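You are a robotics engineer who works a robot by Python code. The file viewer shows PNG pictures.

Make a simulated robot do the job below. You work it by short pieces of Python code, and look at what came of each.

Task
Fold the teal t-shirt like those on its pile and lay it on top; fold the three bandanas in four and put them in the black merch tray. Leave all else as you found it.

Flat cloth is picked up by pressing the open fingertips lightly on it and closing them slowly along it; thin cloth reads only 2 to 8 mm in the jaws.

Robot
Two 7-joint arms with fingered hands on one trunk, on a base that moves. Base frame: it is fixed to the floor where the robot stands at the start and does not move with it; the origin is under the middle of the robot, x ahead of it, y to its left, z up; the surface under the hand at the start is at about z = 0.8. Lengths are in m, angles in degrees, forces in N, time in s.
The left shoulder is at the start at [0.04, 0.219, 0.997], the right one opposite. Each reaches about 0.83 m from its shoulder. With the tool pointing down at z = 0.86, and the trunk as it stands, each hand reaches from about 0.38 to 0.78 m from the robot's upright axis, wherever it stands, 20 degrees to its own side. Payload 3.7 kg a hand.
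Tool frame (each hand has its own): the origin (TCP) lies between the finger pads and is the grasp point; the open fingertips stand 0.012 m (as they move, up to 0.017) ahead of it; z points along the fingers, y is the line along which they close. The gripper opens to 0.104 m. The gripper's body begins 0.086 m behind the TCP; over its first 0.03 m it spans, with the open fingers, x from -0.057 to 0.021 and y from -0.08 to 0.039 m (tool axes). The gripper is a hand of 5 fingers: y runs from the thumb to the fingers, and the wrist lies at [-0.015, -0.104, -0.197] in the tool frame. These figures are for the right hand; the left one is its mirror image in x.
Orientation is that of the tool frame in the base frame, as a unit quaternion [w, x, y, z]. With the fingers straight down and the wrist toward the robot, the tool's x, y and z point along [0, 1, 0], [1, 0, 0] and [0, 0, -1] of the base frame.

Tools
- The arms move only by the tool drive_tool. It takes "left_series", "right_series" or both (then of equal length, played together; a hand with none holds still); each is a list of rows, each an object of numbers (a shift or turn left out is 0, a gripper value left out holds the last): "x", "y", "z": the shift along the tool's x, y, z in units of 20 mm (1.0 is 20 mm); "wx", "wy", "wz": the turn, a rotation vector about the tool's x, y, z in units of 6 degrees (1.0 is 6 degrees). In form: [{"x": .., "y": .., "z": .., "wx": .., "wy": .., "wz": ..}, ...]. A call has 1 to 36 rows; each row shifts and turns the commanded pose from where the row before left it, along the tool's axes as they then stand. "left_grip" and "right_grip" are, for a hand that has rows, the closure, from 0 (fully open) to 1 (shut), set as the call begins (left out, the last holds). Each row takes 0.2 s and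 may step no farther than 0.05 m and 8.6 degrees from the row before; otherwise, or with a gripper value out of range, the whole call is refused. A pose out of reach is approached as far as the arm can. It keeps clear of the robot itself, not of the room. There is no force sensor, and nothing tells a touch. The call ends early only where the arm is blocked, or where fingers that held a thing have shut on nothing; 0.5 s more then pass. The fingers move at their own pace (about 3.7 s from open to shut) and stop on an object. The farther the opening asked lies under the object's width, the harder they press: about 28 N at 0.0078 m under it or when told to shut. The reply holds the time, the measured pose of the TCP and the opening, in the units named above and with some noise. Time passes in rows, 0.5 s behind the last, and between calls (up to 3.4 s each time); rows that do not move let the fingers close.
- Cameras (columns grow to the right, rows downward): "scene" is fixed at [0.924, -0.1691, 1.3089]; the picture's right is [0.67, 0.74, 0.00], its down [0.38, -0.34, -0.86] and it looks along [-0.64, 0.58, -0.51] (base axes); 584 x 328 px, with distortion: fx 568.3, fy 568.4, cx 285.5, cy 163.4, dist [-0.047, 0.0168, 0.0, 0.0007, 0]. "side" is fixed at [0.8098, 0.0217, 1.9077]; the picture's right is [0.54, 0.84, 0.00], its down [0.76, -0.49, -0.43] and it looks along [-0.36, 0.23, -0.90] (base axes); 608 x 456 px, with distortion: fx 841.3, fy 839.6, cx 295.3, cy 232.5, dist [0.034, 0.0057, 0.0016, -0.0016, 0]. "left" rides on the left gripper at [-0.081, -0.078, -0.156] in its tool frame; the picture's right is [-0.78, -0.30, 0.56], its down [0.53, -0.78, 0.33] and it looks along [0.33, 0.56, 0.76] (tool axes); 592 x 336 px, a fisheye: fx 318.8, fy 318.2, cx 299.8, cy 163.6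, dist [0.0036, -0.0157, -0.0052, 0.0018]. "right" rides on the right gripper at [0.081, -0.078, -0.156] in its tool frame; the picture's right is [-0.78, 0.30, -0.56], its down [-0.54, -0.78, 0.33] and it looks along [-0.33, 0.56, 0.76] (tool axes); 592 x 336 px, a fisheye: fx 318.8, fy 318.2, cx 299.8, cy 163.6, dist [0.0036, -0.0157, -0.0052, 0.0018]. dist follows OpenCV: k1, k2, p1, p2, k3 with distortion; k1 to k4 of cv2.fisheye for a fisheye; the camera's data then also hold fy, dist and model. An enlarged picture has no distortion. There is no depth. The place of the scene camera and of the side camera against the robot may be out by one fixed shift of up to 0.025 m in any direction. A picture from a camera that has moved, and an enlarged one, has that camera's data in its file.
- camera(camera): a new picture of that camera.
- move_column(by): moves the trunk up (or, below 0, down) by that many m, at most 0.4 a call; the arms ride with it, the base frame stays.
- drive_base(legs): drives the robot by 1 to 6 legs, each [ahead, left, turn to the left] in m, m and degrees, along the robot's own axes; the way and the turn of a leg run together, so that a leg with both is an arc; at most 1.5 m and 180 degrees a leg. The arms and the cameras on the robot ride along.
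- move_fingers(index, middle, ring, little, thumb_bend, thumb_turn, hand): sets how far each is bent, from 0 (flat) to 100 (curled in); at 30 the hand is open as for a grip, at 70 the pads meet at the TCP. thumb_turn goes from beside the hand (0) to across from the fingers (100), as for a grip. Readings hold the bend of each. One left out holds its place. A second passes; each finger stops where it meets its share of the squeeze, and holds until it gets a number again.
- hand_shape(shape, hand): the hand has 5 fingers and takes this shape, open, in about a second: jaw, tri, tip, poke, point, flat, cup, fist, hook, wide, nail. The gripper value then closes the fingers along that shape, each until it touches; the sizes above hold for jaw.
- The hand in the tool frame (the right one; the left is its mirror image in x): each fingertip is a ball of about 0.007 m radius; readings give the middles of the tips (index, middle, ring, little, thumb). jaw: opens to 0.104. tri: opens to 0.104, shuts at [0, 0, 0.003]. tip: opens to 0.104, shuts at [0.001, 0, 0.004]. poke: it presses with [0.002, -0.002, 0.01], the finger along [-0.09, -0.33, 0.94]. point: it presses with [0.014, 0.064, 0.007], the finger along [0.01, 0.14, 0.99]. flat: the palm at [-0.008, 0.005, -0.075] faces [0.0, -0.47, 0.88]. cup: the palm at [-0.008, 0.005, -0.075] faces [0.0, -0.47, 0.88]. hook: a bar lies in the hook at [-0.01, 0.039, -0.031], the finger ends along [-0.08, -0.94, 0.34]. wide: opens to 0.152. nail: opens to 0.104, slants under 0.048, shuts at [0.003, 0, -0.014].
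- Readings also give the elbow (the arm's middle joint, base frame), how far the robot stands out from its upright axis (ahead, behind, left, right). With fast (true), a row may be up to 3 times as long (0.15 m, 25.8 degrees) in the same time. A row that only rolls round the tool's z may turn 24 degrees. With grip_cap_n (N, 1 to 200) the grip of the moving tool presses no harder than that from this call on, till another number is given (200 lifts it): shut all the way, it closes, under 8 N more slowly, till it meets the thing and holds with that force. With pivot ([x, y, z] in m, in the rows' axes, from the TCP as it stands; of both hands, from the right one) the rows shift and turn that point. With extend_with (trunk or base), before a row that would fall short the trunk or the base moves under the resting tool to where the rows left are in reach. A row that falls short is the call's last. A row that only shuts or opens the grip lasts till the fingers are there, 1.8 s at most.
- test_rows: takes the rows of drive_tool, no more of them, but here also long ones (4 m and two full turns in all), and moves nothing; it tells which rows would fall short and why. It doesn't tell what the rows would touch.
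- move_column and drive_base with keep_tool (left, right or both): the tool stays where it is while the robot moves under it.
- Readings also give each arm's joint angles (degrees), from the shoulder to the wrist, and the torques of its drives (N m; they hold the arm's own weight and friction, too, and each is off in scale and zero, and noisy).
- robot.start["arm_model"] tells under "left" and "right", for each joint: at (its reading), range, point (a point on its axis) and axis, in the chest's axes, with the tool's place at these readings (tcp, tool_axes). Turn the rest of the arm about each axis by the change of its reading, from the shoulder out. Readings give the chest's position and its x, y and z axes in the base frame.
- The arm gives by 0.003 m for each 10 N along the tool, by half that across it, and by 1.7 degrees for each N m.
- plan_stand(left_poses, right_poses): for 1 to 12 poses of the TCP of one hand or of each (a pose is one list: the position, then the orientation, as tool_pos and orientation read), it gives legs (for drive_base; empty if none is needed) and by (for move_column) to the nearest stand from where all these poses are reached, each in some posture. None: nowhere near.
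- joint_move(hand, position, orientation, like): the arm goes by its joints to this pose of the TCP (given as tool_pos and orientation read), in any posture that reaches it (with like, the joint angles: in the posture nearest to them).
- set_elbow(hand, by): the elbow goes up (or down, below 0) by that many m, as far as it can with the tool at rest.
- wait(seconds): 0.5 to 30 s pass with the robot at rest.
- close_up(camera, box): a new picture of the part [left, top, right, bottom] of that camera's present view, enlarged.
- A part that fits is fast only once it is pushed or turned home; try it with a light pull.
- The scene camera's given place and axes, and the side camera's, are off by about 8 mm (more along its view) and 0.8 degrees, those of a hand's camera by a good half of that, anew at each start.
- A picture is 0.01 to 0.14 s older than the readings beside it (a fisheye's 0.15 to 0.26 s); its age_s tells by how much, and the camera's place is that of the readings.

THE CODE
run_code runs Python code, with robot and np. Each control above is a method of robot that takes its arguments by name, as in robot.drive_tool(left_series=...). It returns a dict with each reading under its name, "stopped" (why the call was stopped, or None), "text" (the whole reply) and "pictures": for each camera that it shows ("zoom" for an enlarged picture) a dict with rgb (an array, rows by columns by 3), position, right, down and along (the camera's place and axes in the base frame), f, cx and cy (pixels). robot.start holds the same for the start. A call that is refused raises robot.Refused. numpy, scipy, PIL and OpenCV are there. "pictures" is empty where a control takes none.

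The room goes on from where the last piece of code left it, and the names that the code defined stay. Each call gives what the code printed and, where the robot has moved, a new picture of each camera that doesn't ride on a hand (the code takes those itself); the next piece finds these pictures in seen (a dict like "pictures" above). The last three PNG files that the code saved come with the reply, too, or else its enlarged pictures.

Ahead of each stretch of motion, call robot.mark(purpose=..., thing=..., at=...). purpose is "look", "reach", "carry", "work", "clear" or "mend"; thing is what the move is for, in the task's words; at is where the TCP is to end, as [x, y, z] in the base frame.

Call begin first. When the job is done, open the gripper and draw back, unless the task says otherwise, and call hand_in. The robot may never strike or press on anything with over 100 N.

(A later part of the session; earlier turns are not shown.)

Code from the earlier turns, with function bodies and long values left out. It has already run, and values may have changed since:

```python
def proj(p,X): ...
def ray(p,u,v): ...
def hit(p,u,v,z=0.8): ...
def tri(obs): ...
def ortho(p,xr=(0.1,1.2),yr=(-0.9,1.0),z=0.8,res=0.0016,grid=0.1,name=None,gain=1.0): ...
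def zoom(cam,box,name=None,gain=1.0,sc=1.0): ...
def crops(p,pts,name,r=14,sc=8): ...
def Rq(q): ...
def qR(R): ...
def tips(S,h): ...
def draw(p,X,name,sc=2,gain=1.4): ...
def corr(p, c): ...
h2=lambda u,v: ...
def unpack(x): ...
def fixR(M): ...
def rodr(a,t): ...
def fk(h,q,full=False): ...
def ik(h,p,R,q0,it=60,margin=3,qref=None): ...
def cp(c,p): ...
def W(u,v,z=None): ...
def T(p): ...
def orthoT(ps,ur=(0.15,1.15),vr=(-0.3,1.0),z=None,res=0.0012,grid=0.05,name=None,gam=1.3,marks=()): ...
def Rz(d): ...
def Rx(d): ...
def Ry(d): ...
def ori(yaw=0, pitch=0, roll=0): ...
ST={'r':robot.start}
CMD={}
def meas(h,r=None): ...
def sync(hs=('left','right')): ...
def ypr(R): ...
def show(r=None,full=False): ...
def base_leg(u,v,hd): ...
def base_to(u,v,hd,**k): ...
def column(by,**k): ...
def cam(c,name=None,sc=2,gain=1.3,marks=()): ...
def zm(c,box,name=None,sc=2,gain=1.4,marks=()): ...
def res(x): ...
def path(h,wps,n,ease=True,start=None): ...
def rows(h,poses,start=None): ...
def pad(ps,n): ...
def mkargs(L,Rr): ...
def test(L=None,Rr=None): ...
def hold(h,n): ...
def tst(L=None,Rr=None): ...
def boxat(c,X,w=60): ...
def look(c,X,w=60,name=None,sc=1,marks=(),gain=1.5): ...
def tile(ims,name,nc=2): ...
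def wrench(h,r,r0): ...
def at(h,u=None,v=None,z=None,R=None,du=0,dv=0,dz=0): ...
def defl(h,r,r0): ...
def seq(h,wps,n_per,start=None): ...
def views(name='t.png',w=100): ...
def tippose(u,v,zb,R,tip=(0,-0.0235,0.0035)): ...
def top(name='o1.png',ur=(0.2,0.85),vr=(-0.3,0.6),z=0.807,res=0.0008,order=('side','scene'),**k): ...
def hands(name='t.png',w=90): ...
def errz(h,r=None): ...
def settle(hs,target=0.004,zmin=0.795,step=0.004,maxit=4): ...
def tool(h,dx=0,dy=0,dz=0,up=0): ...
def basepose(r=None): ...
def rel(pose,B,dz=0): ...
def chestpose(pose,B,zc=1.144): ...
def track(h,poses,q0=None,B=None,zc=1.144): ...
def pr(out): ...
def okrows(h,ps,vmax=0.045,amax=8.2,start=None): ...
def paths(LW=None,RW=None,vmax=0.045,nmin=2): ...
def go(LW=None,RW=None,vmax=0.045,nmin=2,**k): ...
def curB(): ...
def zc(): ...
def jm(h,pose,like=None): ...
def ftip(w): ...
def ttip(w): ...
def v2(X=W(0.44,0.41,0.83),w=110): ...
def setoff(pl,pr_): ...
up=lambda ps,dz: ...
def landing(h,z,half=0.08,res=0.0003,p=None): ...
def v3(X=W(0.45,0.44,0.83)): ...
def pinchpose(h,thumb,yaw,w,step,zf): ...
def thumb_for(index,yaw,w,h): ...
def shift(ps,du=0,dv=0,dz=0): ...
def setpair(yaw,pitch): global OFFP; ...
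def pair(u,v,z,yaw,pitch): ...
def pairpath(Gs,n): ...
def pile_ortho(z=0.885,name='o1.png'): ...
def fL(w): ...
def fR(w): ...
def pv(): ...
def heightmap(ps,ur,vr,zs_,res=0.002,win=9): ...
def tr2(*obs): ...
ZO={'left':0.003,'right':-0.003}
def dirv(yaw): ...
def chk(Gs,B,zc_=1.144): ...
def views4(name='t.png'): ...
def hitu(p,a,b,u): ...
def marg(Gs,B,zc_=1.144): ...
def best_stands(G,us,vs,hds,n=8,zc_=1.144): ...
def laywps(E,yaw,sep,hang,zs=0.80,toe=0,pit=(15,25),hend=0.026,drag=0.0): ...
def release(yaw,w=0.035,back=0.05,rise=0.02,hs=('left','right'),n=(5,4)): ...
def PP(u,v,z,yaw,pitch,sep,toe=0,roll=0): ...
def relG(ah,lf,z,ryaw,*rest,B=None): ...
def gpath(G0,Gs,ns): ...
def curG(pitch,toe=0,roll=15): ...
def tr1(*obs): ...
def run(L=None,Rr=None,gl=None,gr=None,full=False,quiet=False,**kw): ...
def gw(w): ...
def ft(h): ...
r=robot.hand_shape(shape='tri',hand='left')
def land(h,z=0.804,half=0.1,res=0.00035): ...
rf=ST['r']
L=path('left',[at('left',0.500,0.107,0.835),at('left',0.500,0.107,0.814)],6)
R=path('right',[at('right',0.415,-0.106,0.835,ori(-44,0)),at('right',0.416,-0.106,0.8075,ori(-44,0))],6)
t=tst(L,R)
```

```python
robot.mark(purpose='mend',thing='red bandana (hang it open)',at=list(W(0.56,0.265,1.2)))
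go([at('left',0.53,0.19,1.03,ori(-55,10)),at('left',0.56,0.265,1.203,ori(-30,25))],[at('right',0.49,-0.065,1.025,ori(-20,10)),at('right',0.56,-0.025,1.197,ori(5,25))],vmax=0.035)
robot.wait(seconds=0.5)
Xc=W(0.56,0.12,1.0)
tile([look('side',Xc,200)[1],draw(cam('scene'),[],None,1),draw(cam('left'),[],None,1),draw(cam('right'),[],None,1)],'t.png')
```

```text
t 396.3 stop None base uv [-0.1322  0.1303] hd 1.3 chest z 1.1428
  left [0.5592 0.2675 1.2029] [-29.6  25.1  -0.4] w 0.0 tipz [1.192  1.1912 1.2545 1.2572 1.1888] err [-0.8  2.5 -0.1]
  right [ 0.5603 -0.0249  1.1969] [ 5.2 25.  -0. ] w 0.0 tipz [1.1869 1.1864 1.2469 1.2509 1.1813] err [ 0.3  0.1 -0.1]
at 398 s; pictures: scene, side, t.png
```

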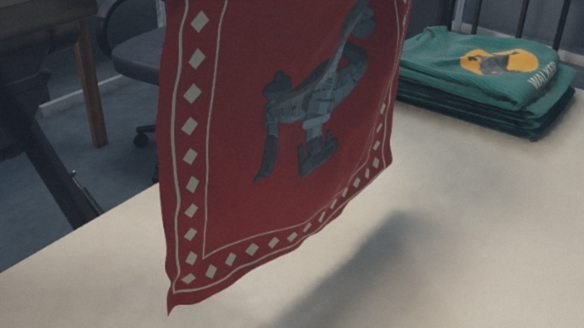

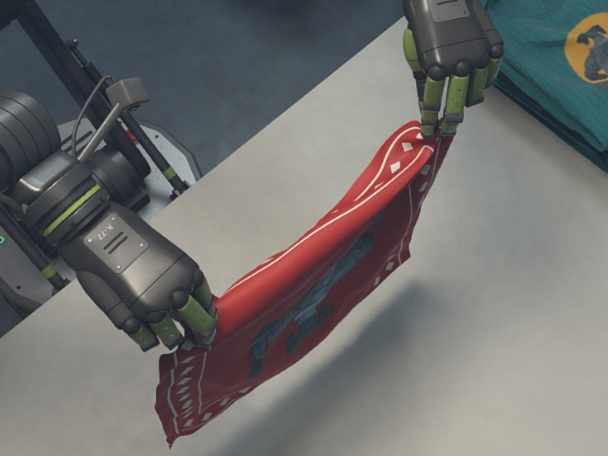

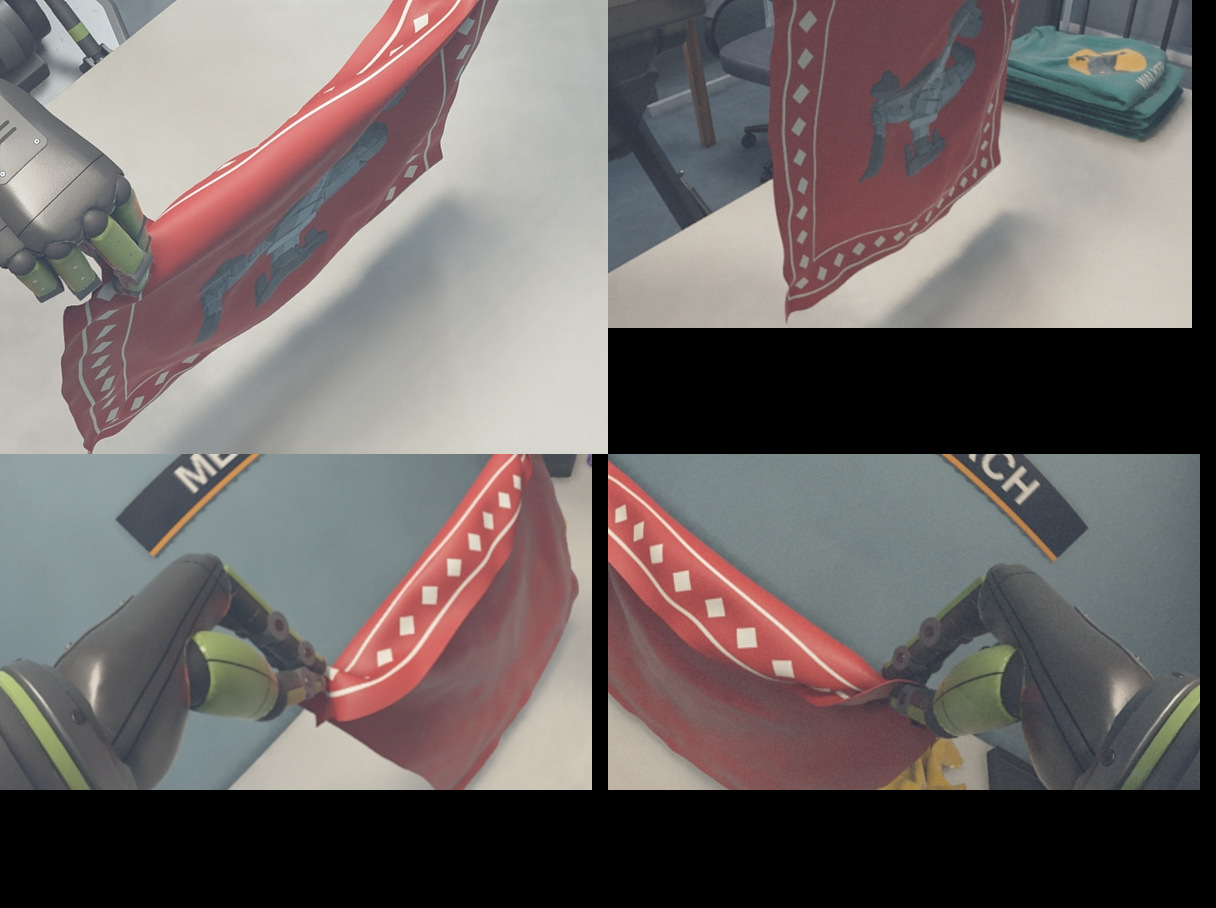

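```python
def pairwps(Gs,vc,sep,yl,yr,zl=0.003,zr=-0.003,yaw=0):
    l=dirv(yaw+90); d=dirv(yaw); out=[[],[]]
    for u,z,p in Gs:
        c=np.array([0,vc])+d*u/d[0]
        out[0].append((W(*(c+l*sep/2),z+zl),ori(yaw+yl,p))); out[1].append((W(*(c-l*sep/2),z+zr),ori(yaw+yr,p)))
    return out
Gs=[(0.66,1.18,42),(0.655,1.145,42),(0.605,1.115,38),(0.45,0.975,25),(0.31,0.86,12),(0.262,0.828,8)]
Lw,Rw=pairwps(Gs,0.13,0.297,-28,8); ns=[6,2,3,7,7,3]
L=seq('left',Lw,ns); R=seq('right',Rw,ns); print(okrows('left',L),okrows('right',R)); t=tst(L,R)
if 'short' not in t['text']:
    robot.mark(purpose='mend',thing='red bandana (lay it flat)',at=list(L[-1][0]))
    run(L,R)
    tile([look('left',CMD['left'][0],120)[1],look('right',CMD['right'][0],120)[1],look('scene',W(0.3,0.13),150)[1],look('side',W(0.4,0.13),200)[1]],'t.png')
```

```text
True True
['every row is in reach']
t 406.8 stop None base uv [-0.1322  0.1303] hd 1.3 chest z 1.1432
  left [0.262  0.2781 0.831 ] [-27.7   7.9  -0.2] w 0.0 tipz [0.8203 0.8195 0.8895 0.8928 0.8188] err [-0.  -0.4 -0. ]
  right [ 0.2628 -0.0184  0.8243] [8.1 8.1 0. ] w 0.0 tipz [0.8143 0.8131 0.8812 0.8862 0.8132] err [ 0.8  0.1 -0.7]
at 407 s; pictures: scene, side, t.png
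```

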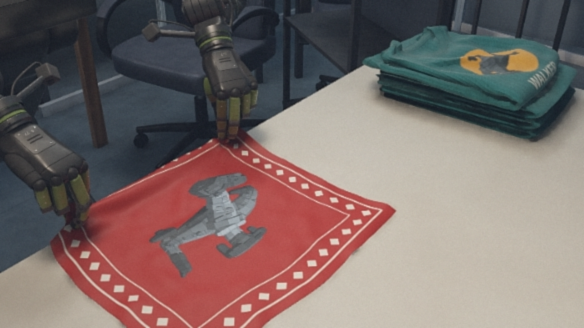

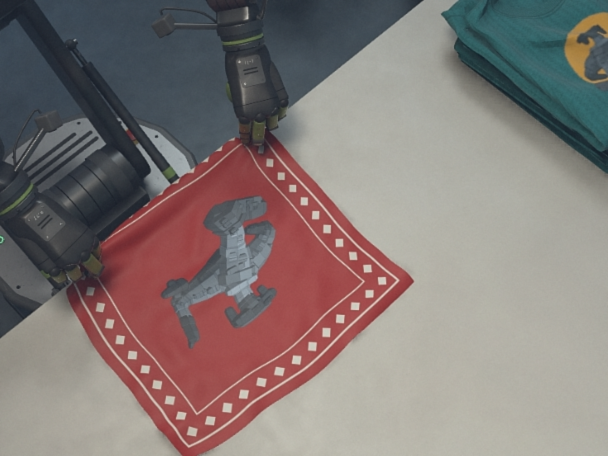

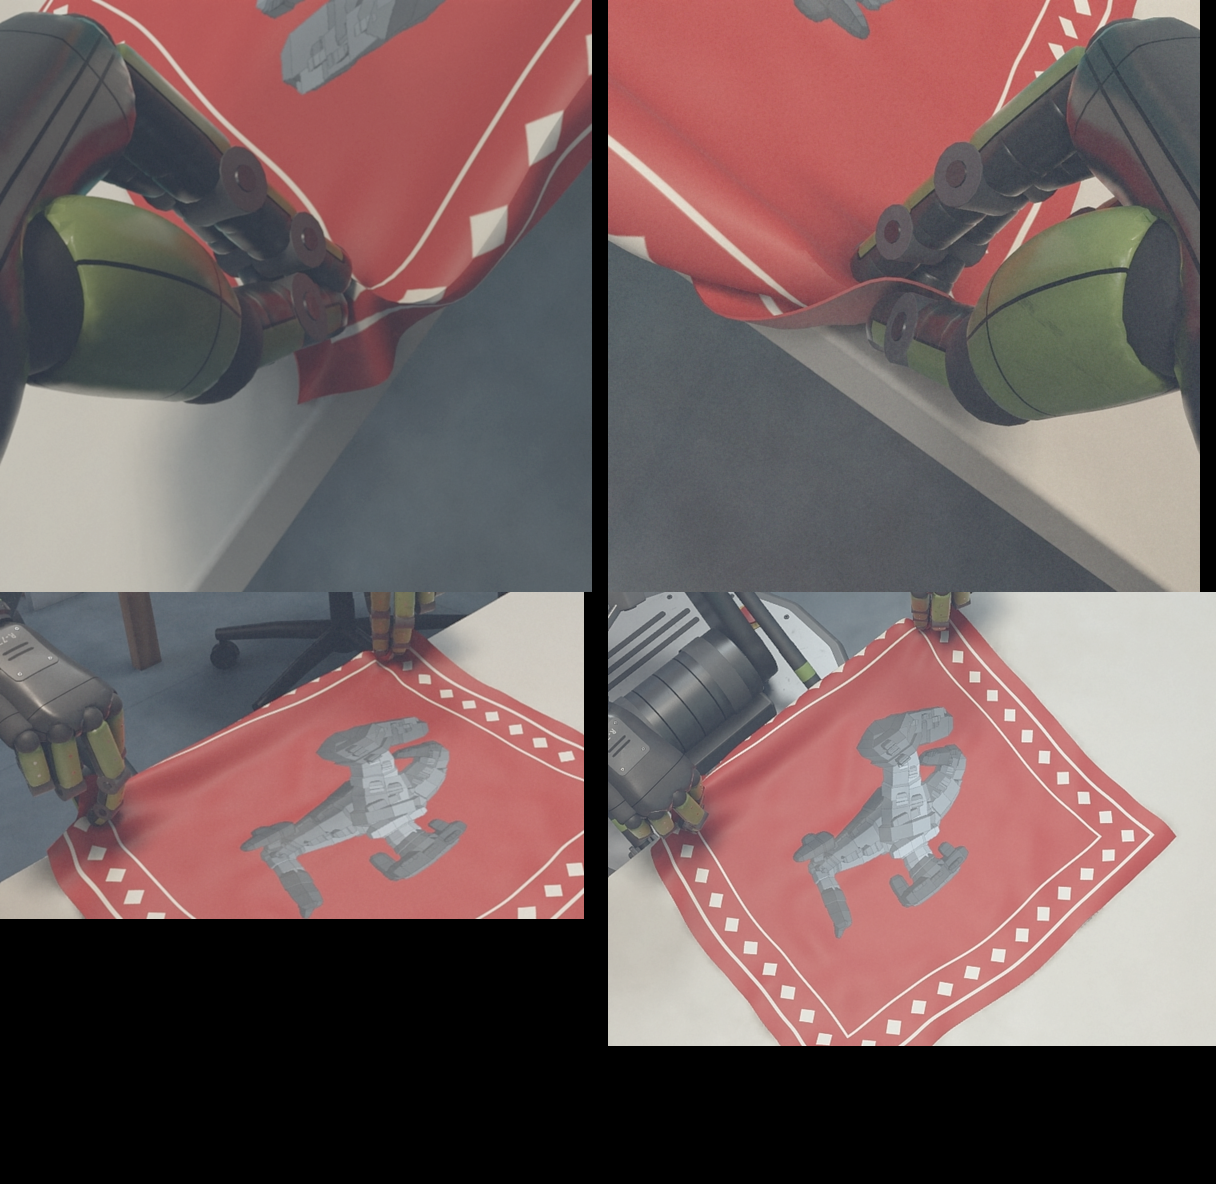

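```python
robot.mark(purpose='clear',thing='red bandana',at=list(W(0.38,0.29,0.93)))
L=seq('left',[at('left',du=-0.014,dv=0.007,R=ori(-28,4)),at('left',du=-0.04,dv=0.02,dz=0.012,R=ori(-28,0))],[5,3])
R=seq('right',[at('right',du=-0.015,dv=-0.002,dz=-0.003,R=ori(8,3)),at('right',du=-0.05,dv=-0.007,dz=-0.002,R=ori(8,0))],[5,3])
t=tst(L,R); assert 'short' not in t['text']
run(L,R,gl=gw(0.032),gr=gw(0.032),quiet=True)
go([at('left',0.25,0.30,0.90,ori(-20,0)),at('left',0.38,0.29,0.92,ori(0,0))],[at('right',0.24,-0.03,0.895,ori(5,0)),at('right',0.38,-0.035,0.915,ori(0,0))],gl=gw(0.06),gr=gw(0.06))
pl_=cam('left'); pr_=cam('right'); sd_=cam('side')
tile([draw(pl_,[],None,1),draw(pr_,[],None,1)],'t.png')
orthoT([sd_],(0.18,0.66),(-0.15,0.40),z=0.802,res=0.0006,grid=0.05,name='o1.png');
```

```text
['every row is in reach']
t 410.7 stop None base uv [-0.1322  0.1302] hd 1.3 chest z 1.143
  left [0.3798 0.2902 0.9205] [ 0.  -0.2 -0.1] w 0.0589 tipz [0.9105 0.9086 0.9688 0.9759 0.9111] err [-0.2  0.2  0.5]
  right [ 0.3805 -0.0354  0.9147] [0.  0.1 0.1] w 0.0582 tipz [0.9027 0.9042 0.9631 0.9695 0.9051] err [ 0.5 -0.4 -0.3]
at 411 s; pictures: scene, side, t.png, o1.png
```

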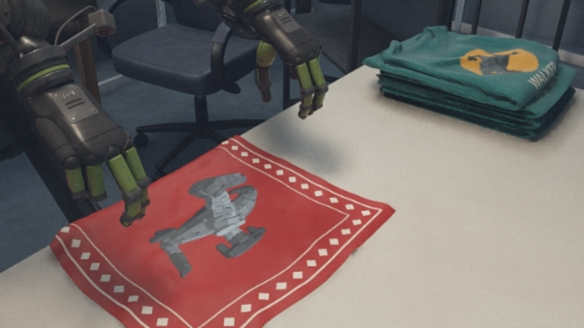

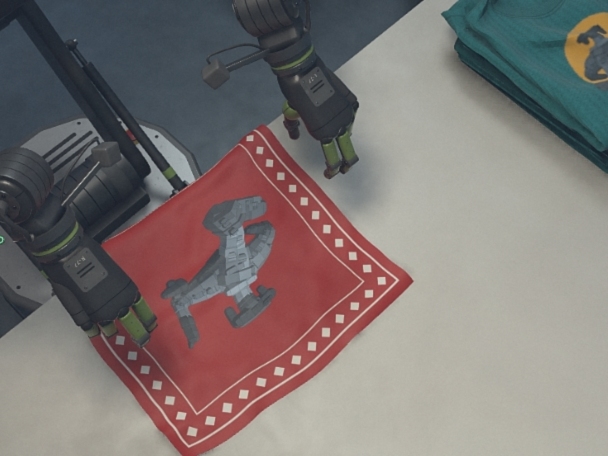

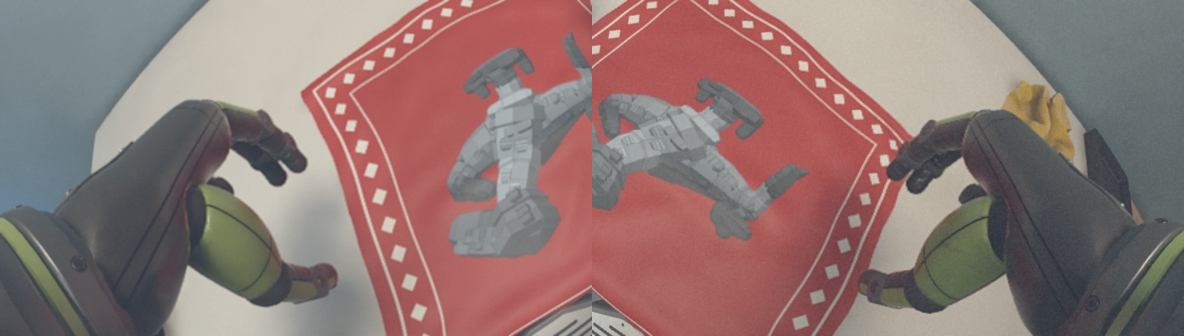

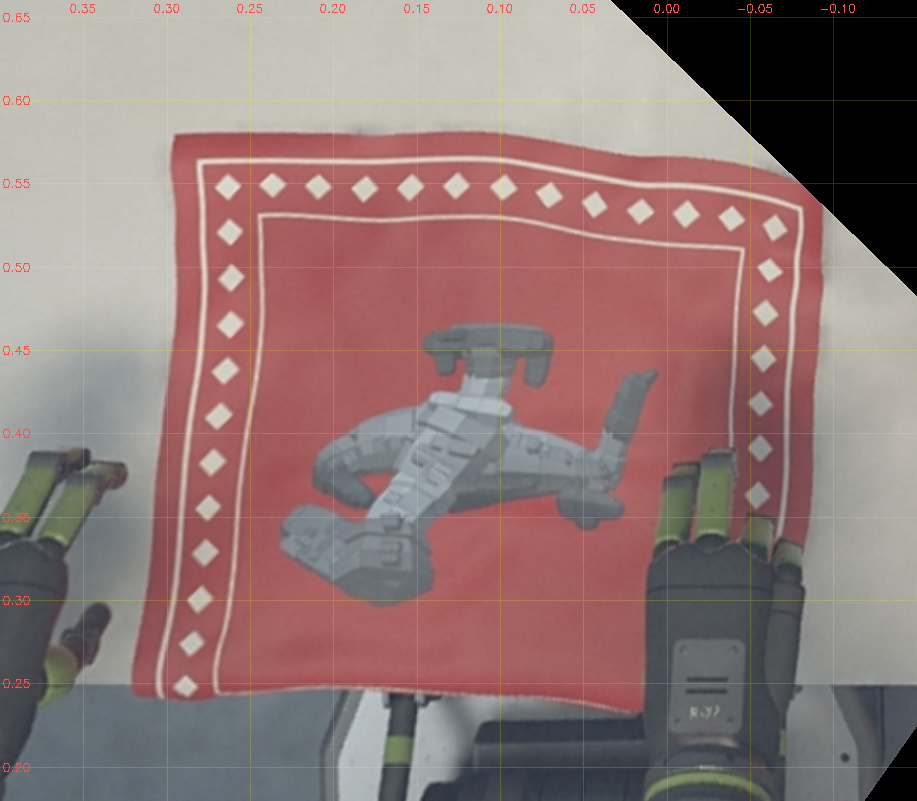

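```python
robot.mark(purpose='work',thing='red bandana (first fold)',at=list(W(0.382,0.272,0.815)))
Rl=ori(-4,0); rf=ST['r']
L=path('left',[at('left',0.382,0.273,0.85,Rl),at('left',0.382,0.272,0.8135,Rl)],7); R=path('right',[at('right',0.363,-0.053,0.845,Rl),at('right',0.362,-0.054,0.8065,Rl)],7)
run(L,R,quiet=True); settle(['left','right'],target=0.0035)
a0=[land('left',0.803,0.07,0.00024),land('right',0.803,0.07,0.00024)]
tile(a0,'a.png'); print(ST['r']['left_fingertips'],ST['r']['right_fingertips'])
```

```text
t 412.6 stop None base uv [-0.1322  0.1302] hd 1.3 chest z 1.1434
  left [0.3825 0.2713 0.817 ] [-3.8  0.4 -0.4] w 0.0589 tipz [0.8074 0.8067 0.8651 0.8722 0.8072] err [ 0.5 -0.7  3.5]
  right [ 0.3632 -0.0544  0.8103] [-4. -0.  0.] w 0.0584 tipz [0.7982 0.7998 0.8587 0.8652 0.8008] err [ 1.2 -0.4  3.8]
[[-0.0094, 0.0373, 0.0029], [0.0085, 0.0372, 0.0035], [0.0248, -0.0072, -0.0553], [0.0378, -0.0074, -0.0625], [0.0005, -0.0382, 0.0025]] [[0.0087, 0.0364, 0.0051], [-0.0086, 0.0372, 0.0035], [-0.0242, -0.0065, -0.0554], [-0.0359, -0.0082, -0.0619], [0.0007, -0.0373, 0.0025]]
at 413 s; pictures: scene, side, a.png
```

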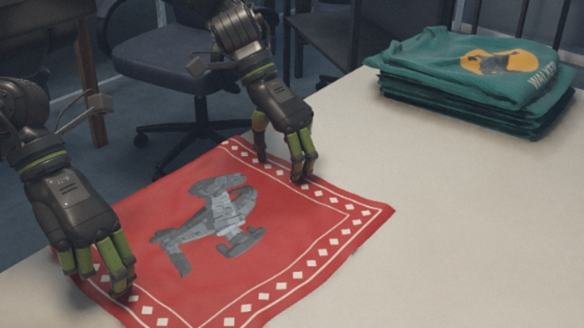

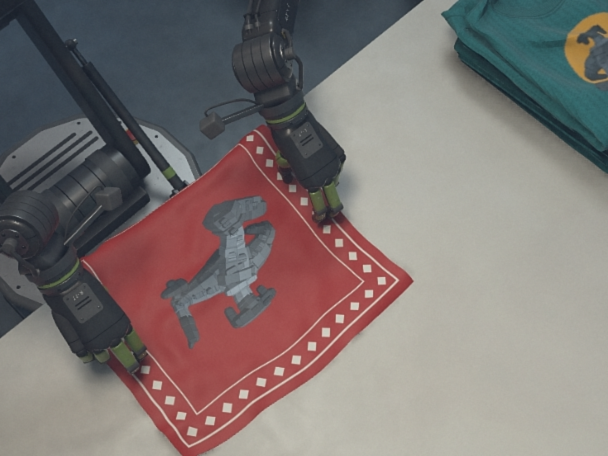

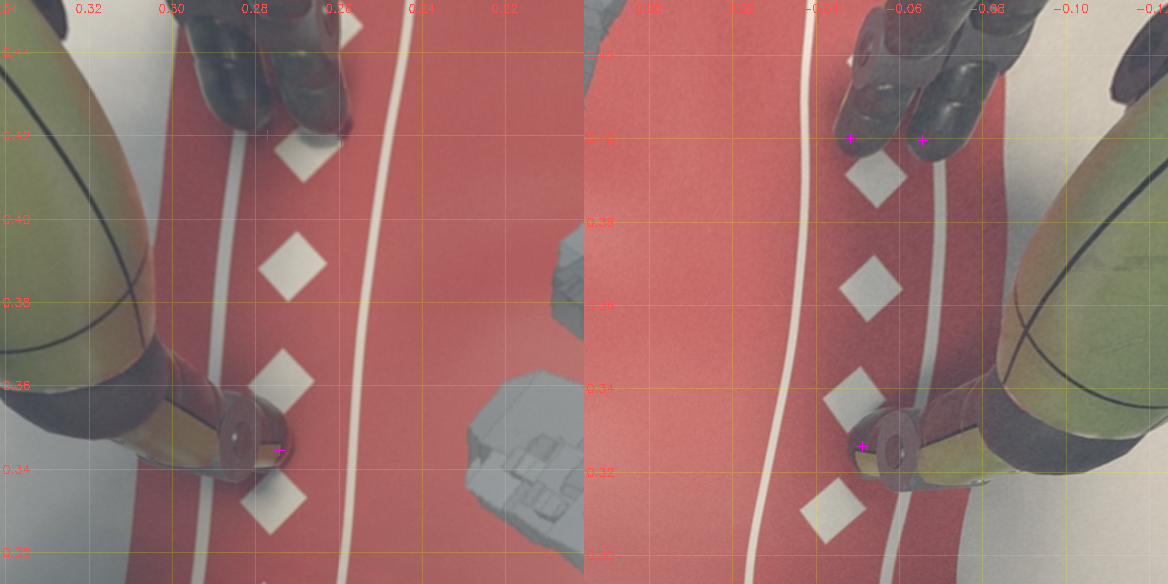

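```python
run(hold('left',10),hold('right',10),gl=1,gr=1,quiet=True); print(ST['r']['left_fingertips'],ST['r']['right_fingertips'])
G0=curG(0,0,0); print(np.round(G0,3)); SEP=0.320
L,R=gpath(G0,[(0.385,0.109,0.87,-4,0,SEP,0,0),(0.47,0.11,1.02,-7,12,SEP,0,0),(0.60,0.105,1.03,-10,32,SEP+0.002,0,0)],[3,6,6]); t=tst(L,R); assert 'short' not in t['text']
run(L,R); robot.wait(seconds=0.5)
tile([look('side',W(0.6,0.11,0.93),200)[1],draw(cam('scene'),[],None,1),draw(cam('left'),[],None,1),draw(cam('right'),[],None,1)],'t.png')
```

```text
[[-0.0077, 0.0016, 0.0043], [0.0091, 0.0022, 0.0032], [0.0246, -0.0033, -0.0649], [0.0368, -0.0052, -0.0694], [0.001, -0.0101, 0.0036]] [[0.0047, -0.0024, 0.0019], [-0.0125, -0.0049, 0.0014], [-0.0249, -0.0044, -0.0657], [-0.037, -0.0063, -0.0709], [-0.0005, -0.0171, 0.0017]]
[ 0.372  0.109  0.81  -3.511  0.     0.327  0.     0.   ]
['every row is in reach']
t 421.3 stop None base uv [-0.1322  0.1303] hd 1.3 chest z 1.1423
  left [0.6287 0.264  1.0327] [-9.8 31.9 -0.1] w 0.0 tipz [1.0229 1.0241 1.079  1.0818 1.0173] err [ 0.8  0.4 -0.3]
  right [ 0.573  -0.0542  1.0263] [-10.1  31.9  -0. ] w 0.0035 tipz [1.0156 1.0155 1.0727 1.0761 1.0088] err [ 0.9 -0.7 -0.7]
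at 423 s; pictures: scene, side, t.png
```

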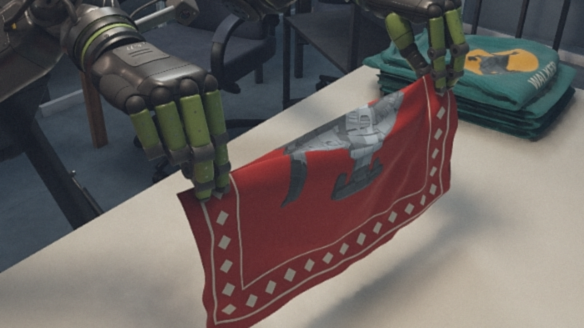

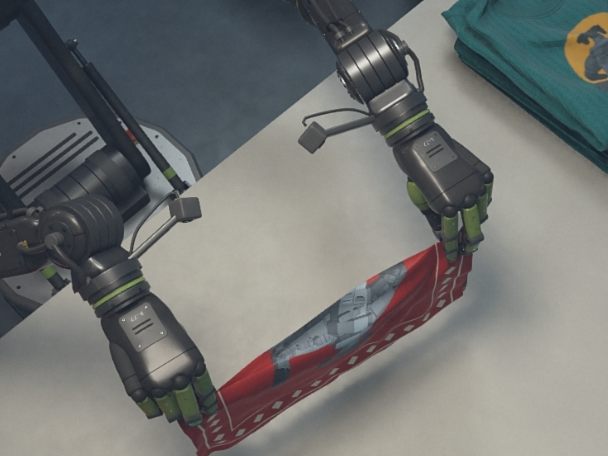

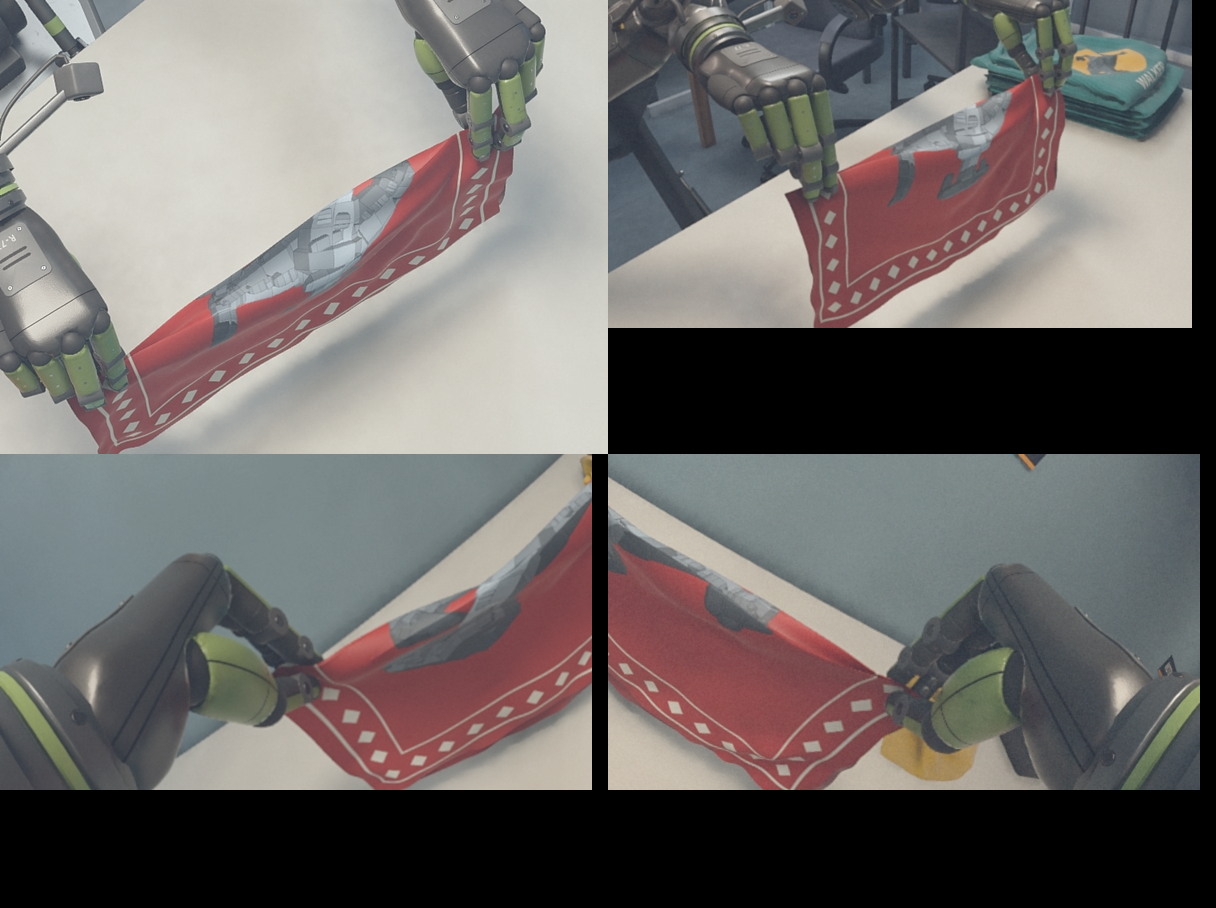

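```python
G0=curG(32,0,0); SEP=G0[5]; d=dirv(-10); c0=np.array([0.635,0.098])
def gl_(x,z,p): c=c0-d*x; return (c[0],c[1],z,-10,p,SEP,0,0)
L,R=gpath(G0,[gl_(0,1.0,36),gl_(0.02,0.975,35),gl_(0.09,0.945,30),gl_(0.20,0.875,24),gl_(0.285,0.826,20)],[3,2,3,5,5]); t=tst(L,R); assert 'short' not in t['text']
robot.mark(purpose='work',thing='red bandana (lay the first fold)',at=list(L[-1][0]))
run(L,R,quiet=True)
o=release(-10,w=0.035,back=0.045,rise=0.022); run(o['left'],o['right'],gl=gw(0.038),gr=gw(0.038),quiet=True)
robot.mark(purpose='clear',thing='red bandana',at=list(W(0.37,0.33,0.97)))
go([at('left',du=0.005,z=0.90,R=ori(-5,12)),at('left',0.37,0.33,0.97,ori(10,0))],[at('right',du=0.005,z=0.895,R=ori(0,12)),at('right',0.37,-0.08,0.97,ori(20,0))],gl=gw(0.07),gr=gw(0.07))
zd_=look('side',W(0.45,0.13),185); tile([zd_[1],look('scene',W(0.52,0.12),200)[1]],'t.png')
orthoT([zd_[0],cam('side')],(0.25,0.65),(-0.15,0.40),z=0.804,res=0.0006,grid=0.05,name='o1.png');
```

```text
['every row is in reach']
t 431.5 stop None base uv [-0.1322  0.1303] hd 1.3 chest z 1.1431
  left [0.3695 0.3299 0.9696] [10.2 -0.2 -0.3] w 0.0683 tipz [0.9579 0.9583 1.017  1.0245 0.9602] err [-0.5 -0.1 -0.4]
  right [ 0.3703 -0.0813  0.9695] [19.9  0.1  0.1] w 0.069 tipz [0.9585 0.9582 1.0173 1.0248 0.9586] err [ 0.3 -1.3 -0.5]
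at 432 s; pictures: scene, side, t.png, o1.png
```

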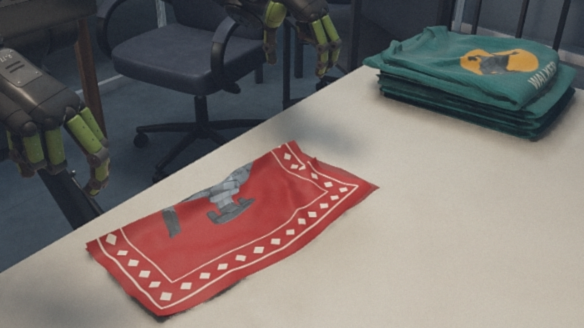

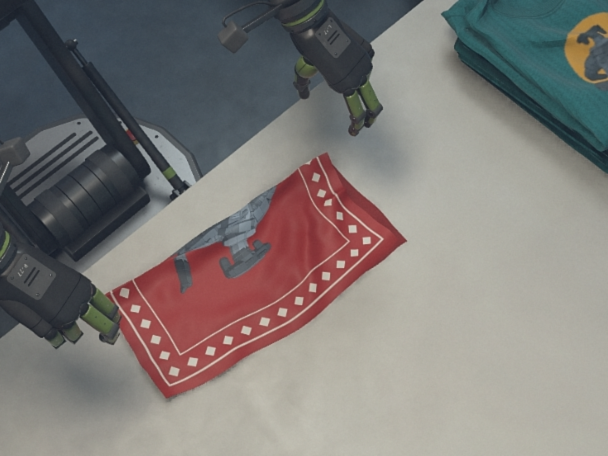

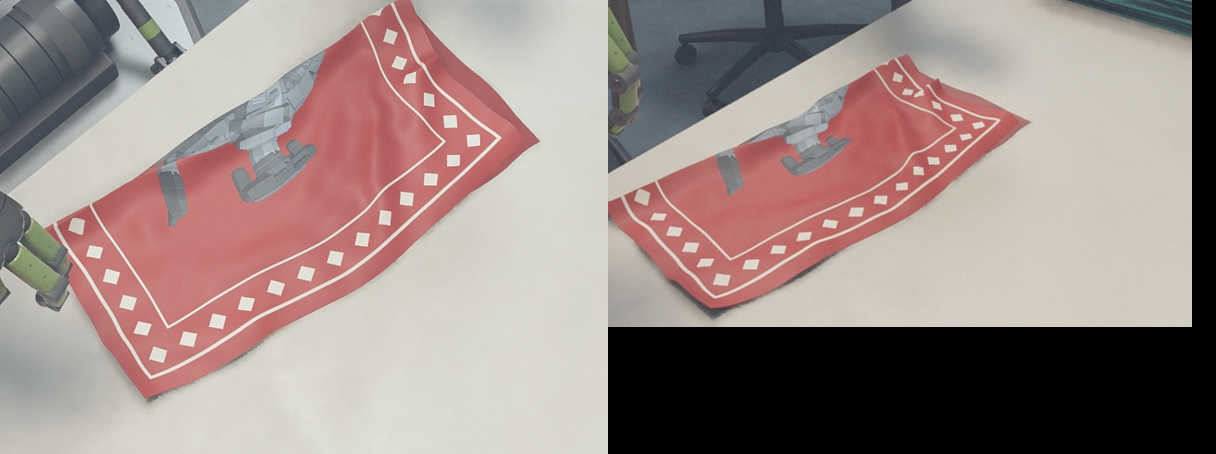

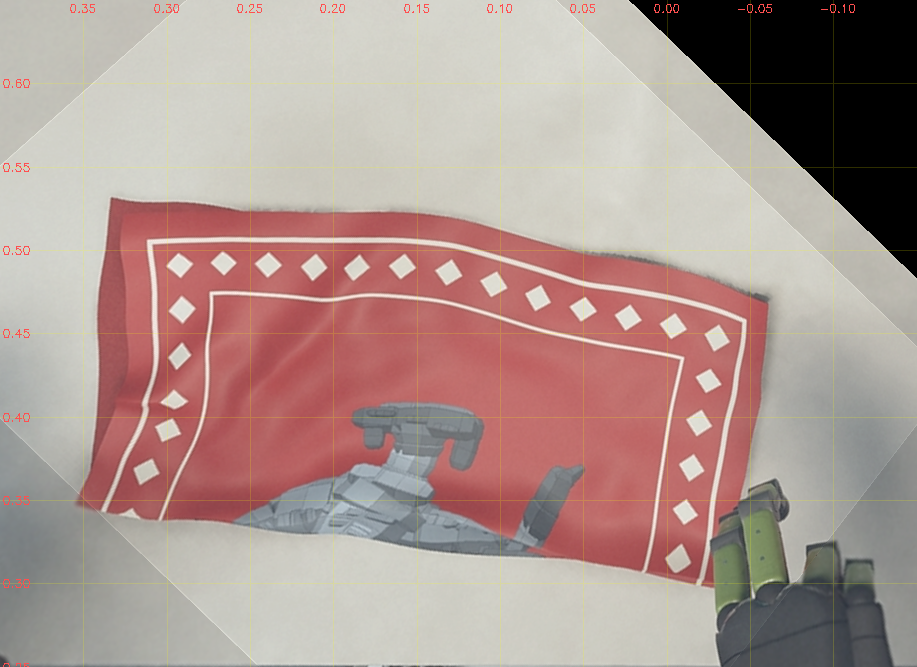

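```python
tile([look('scene',W(0.46,-0.03,0.805),55,gain=1.8)[1],look('scene',W(0.51,0.10,0.805),55,gain=1.8)[1],look('scene',W(0.36,-0.03,0.81),45,gain=1.8)[1],look('scene',W(0.5,0.27,0.81),50,gain=1.8)[1]],'t.png')
look('right',W(0.40,-0.03,0.805),90,'a.png',sc=1);
```

```text
at 432 s; pictures: t.png, a.png
```

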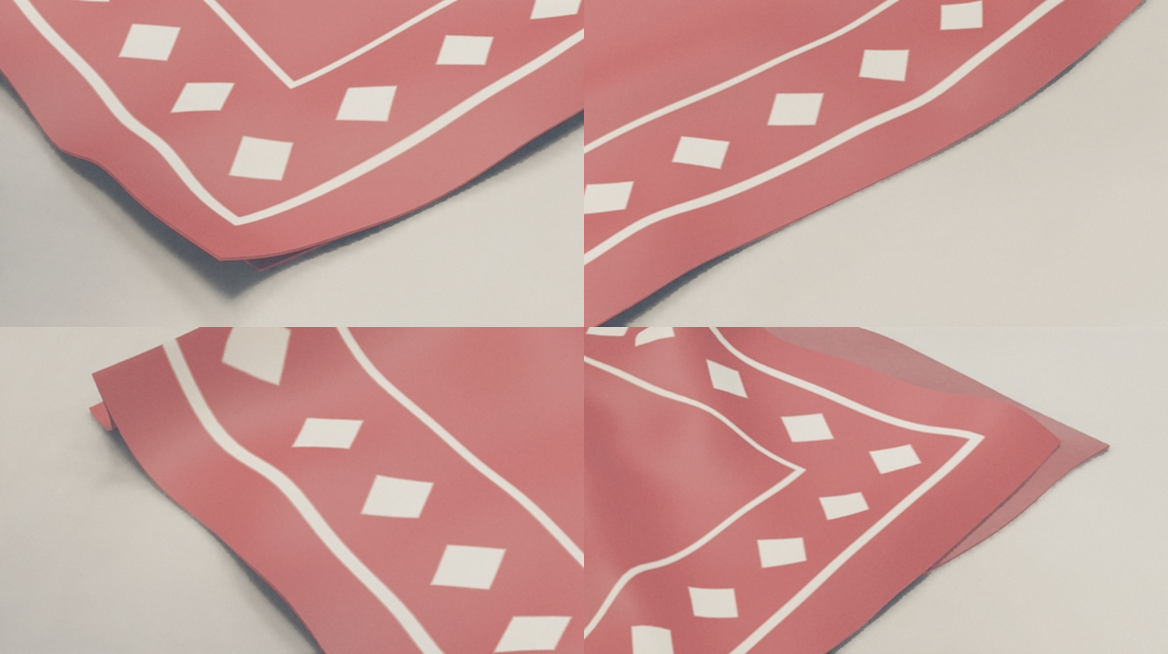

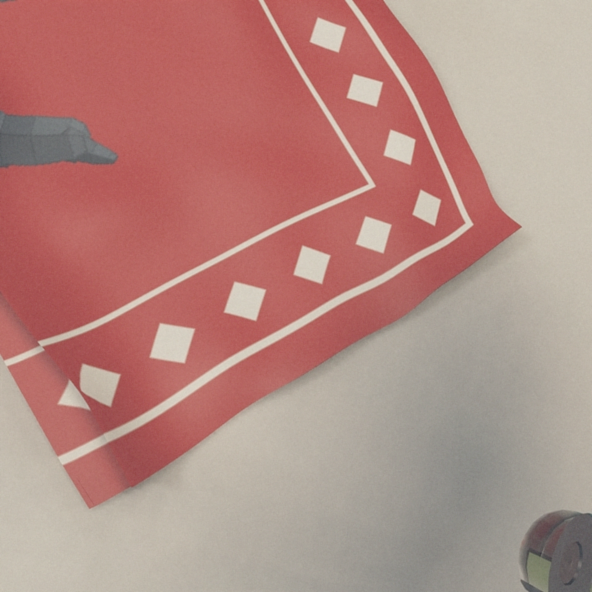

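```python
def PP(u,v,z,yaw,pitch,sep,toe=0,roll=0,dr=0):
    l=np.array([-np.sin(np.radians(yaw)),np.cos(np.radians(yaw))]); out=[]
    for h,s in (('left',1),('right',-1)):
        c=np.array([u,v])+s*sep/2*l; out.append((W(c[0],c[1],z+ZO[h]),ori(yaw,pitch)@Ry(-s*(roll+s*dr))@Rz(s*toe)))
    return out
def camgap(pl,pr_):
    return np.linalg.norm((pl[0]+pl[1]@np.array([-0.085,-0.085,-0.166]))-(pr_[0]+pr_[1]@np.array([0.085,-0.085,-0.166])))
b=PP(0.417,0.142,0.845,80,1,0.14,0,13,7); print(camgap(*b))
robot.mark(purpose='reach',thing='red bandana (second fold)',at=list(b[0][0]))
base_to(-0.03,-0.23,42)
a=PP(0.41,0.143,0.92,80,1,0.19,0,11,6)
L,R=paths([a[0],b[0]],[a[1],b[1]]); print(min(camgap(x,y) for x,y in zip(L,R)))
go([a[0],b[0]],[a[1],b[1]],gl=gw(0.064),gr=gw(0.064))
tile([land('left'),land('right')],'t.png')
```

```text
0.05257227456990201
t 434.5 stop None base uv [-0.03   -0.2298] hd 42.0 chest z 1.1433
  left [0.2181 0.2534 0.9699] [50.9 -0.2 -0.3] w 0.0683 tipz [0.9582 0.9586 1.0173 1.0248 0.9604] err [0. 0. 0.]
  right [ 0.4861 -0.0576  0.9695] [60.5  0.1  0.1] w 0.069 tipz [0.9585 0.9581 1.0172 1.0248 0.9586] err [0. 0. 0.]
0.05257227452547245
t 437.1 stop None base uv [-0.0299 -0.2299] hd 42.0 chest z 1.1429
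  left [0.3479 0.1547 0.8479] [ 80.2   1.  -19.8] w 0.063 tipz [0.8411 0.8352 0.8847 0.887  0.8369] err [-0.2  0.5 -0.1]
  right [0.486  0.1294 0.842 ] [79.9  1.   5.7] w 0.063 tipz [0.8327 0.8312 0.8868 0.8933 0.8315] err [ 0.1 -0.4 -0. ]
at 437 s; pictures: scene, side, t.png
```

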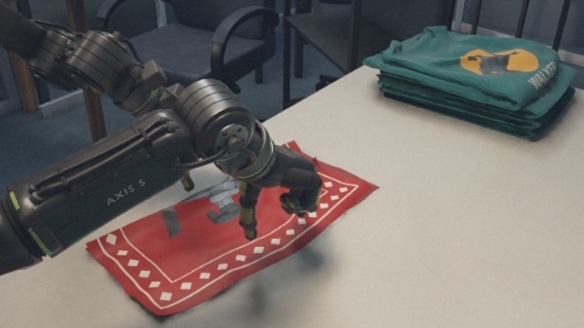

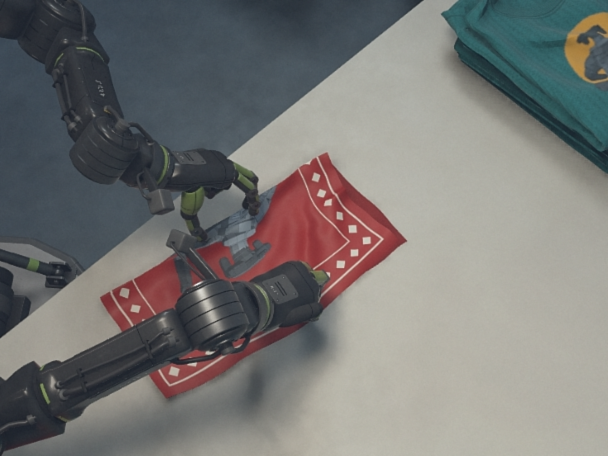

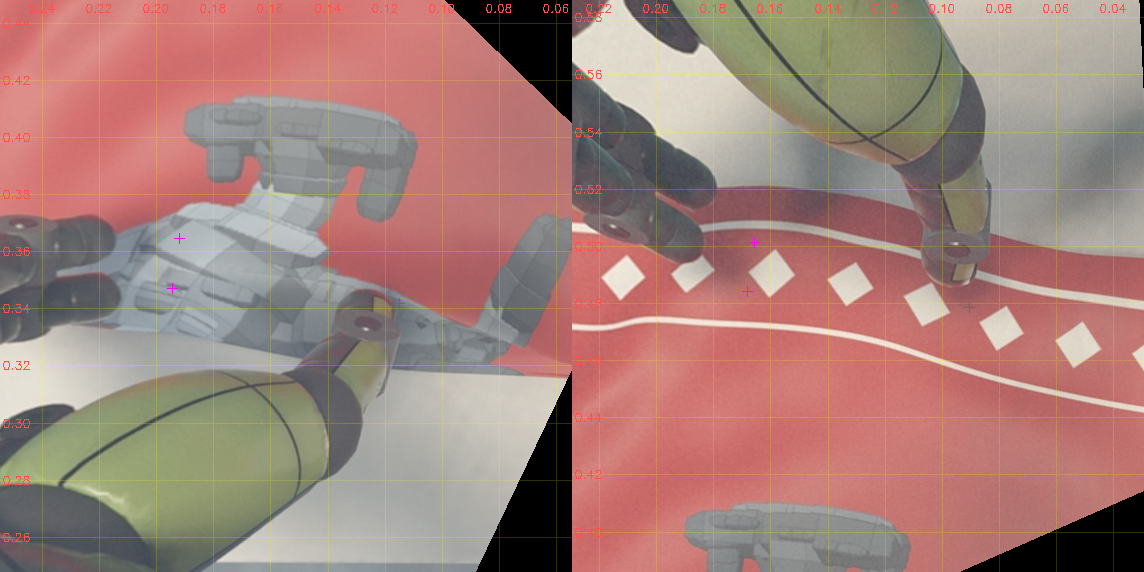

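```python
rf=ST['r']
robot.mark(purpose='work',thing='red bandana (second fold)',at=list(W(0.351,0.155,0.817)))
run(path('left',[at('left',0.351,0.155,0.832),at('left',0.351,0.155,0.8152)],4),path('right',[at('right',0.483,0.1325,0.825),at('right',0.483,0.1325,0.8072)],4),quiet=True)
settle(['left','right'],target=0.004)
for h in ('left','right'): print(h,wrench(h,ST['r'],rf),defl(h,ST['r'],rf),CMD[h][0][2])
run(hold('left',11),hold('right',11),gl=1,gr=1); print(ST['r']['left_fingertips'],ST['r']['right_fingertips'])
tile([look('scene',W(0.50,0.13,0.81),45,gain=2)[1],look('side',W(0.44,0.14,0.81),185)[1],look('right',CMD['left'][0],70)[1],look('left',CMD['right'][0],70)[1]],'t.png')
```

```text
t 438.4 stop None base uv [-0.0299 -0.23  ] hd 42.0 chest z 1.1429
  left [0.3506 0.1553 0.8195] [ 80.2   1.5 -20.1] w 0.0635 tipz [0.8132 0.8075 0.856  0.8583 0.8081] err [-0.4  0.3  4.3]
  right [0.4827 0.1328 0.8116] [79.8  1.1  5.6] w 0.0633 tipz [0.8023 0.8009 0.8565 0.8629 0.801 ] err [-0.3  0.3  4.4]
left [-0.6  1.4  7.4] [0.  1.1 0.  0.  0. ] 0.8152000000000004
right [-1.2 -3.3  7.8] [0. 0. 0. 0. 0.] 0.8072000000000003
t 443.7 stop None base uv [-0.0299 -0.2299] hd 42.0 chest z 1.1428
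  left [0.3516 0.1545 0.8193] [ 80.1   1.1 -20.2] w 0.0085 tipz [0.8104 0.8079 0.8654 0.8645 0.8102] err [ 0.6 -0.5  4.1]
  right [0.4826 0.1333 0.8108] [79.7  1.2  5.7] w 0.0 tipz [0.8028 0.8007 0.8669 0.8708 0.8023] err [-0.4  0.8  3.6]
[[-0.0091, 0.0034, 0.0054], [0.0094, 0.0252, 0.0017], [0.025, -0.0032, -0.0658], [0.0372, -0.0046, -0.0694], [0.0018, -0.0043, 0.0015]] [[0.0106, -0.0021, 0.002], [-0.0083, -0.0031, 0.0022], [-0.025, -0.0035, -0.066], [-0.0373, -0.0047, -0.0712], [0.0022, -0.0179, 0.0014]]
at 444 s; pictures: scene, side, t.png
```

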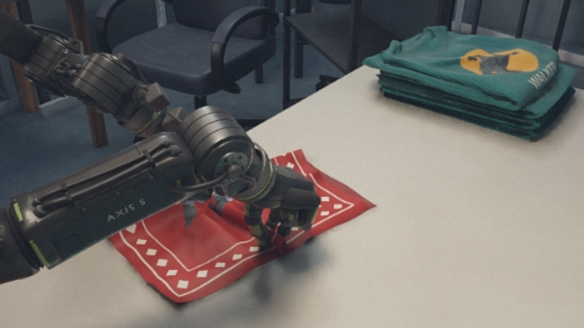

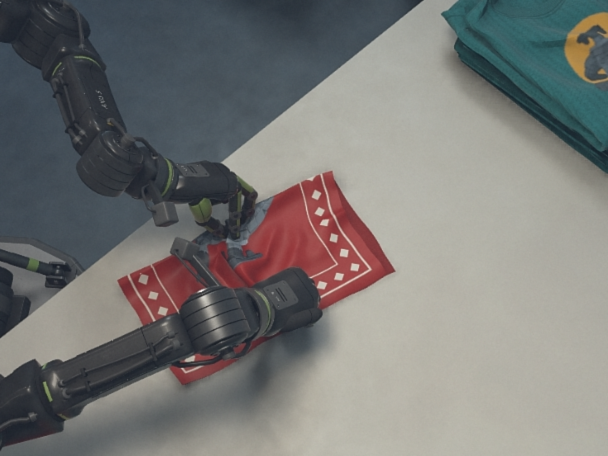

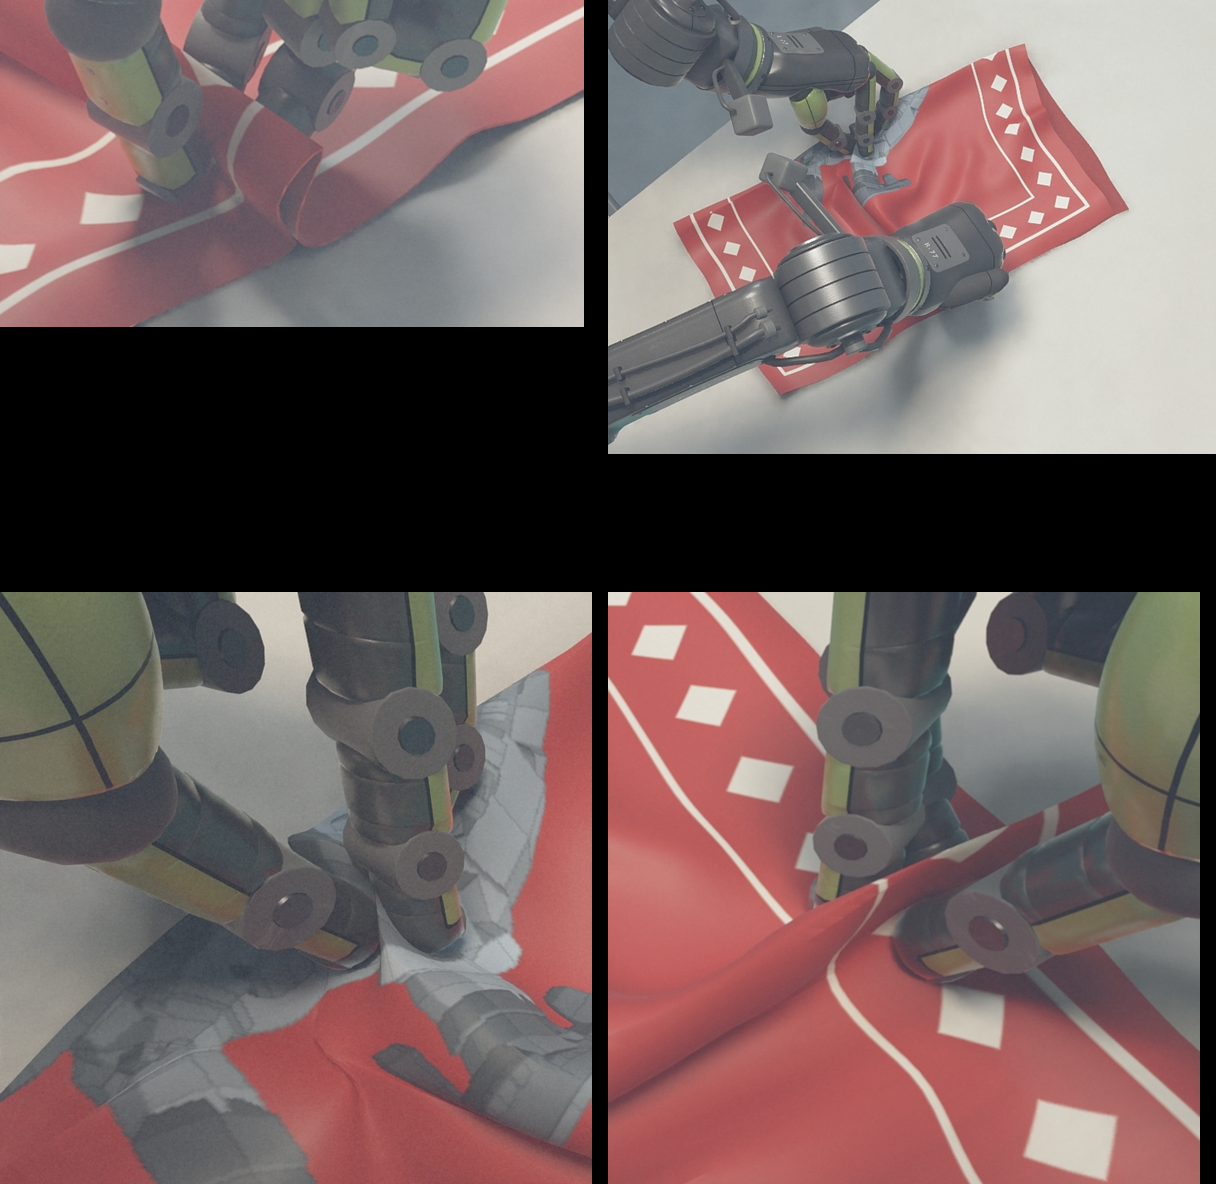

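```python
run([at('left',dz=0.003)]*4,None,gl=1,grip_cap_n=18); print(ST['r']['left_fingertips'])
tile([look('right',CMD['left'][0],60)[1],look('left',CMD['left'][0],60)[1]],'t.png')
```

```text
t 444.6 stop None base uv [-0.0299 -0.2299] hd 42.0 chest z 1.1428
  left [0.3514 0.1553 0.8199] [ 80.1   1.1 -20.2] w 0.0044 tipz [0.8144 0.8091 0.866  0.8651 0.8141] err [0.4 0.3 1.7]
  right [0.4824 0.1335 0.8108] [79.7  1.2  5.7] w 0.0 tipz [0.8028 0.8007 0.8669 0.8708 0.8023] err [-0.6  1.   3.6]
[[-0.012, 0.0005, 0.0028], [0.0081, 0.0231, 0.0015], [0.025, -0.0032, -0.0658], [0.0372, -0.0046, -0.0694], [0.0037, 0.0042, -0.0026]]
at 445 s; pictures: scene, side, t.png
```

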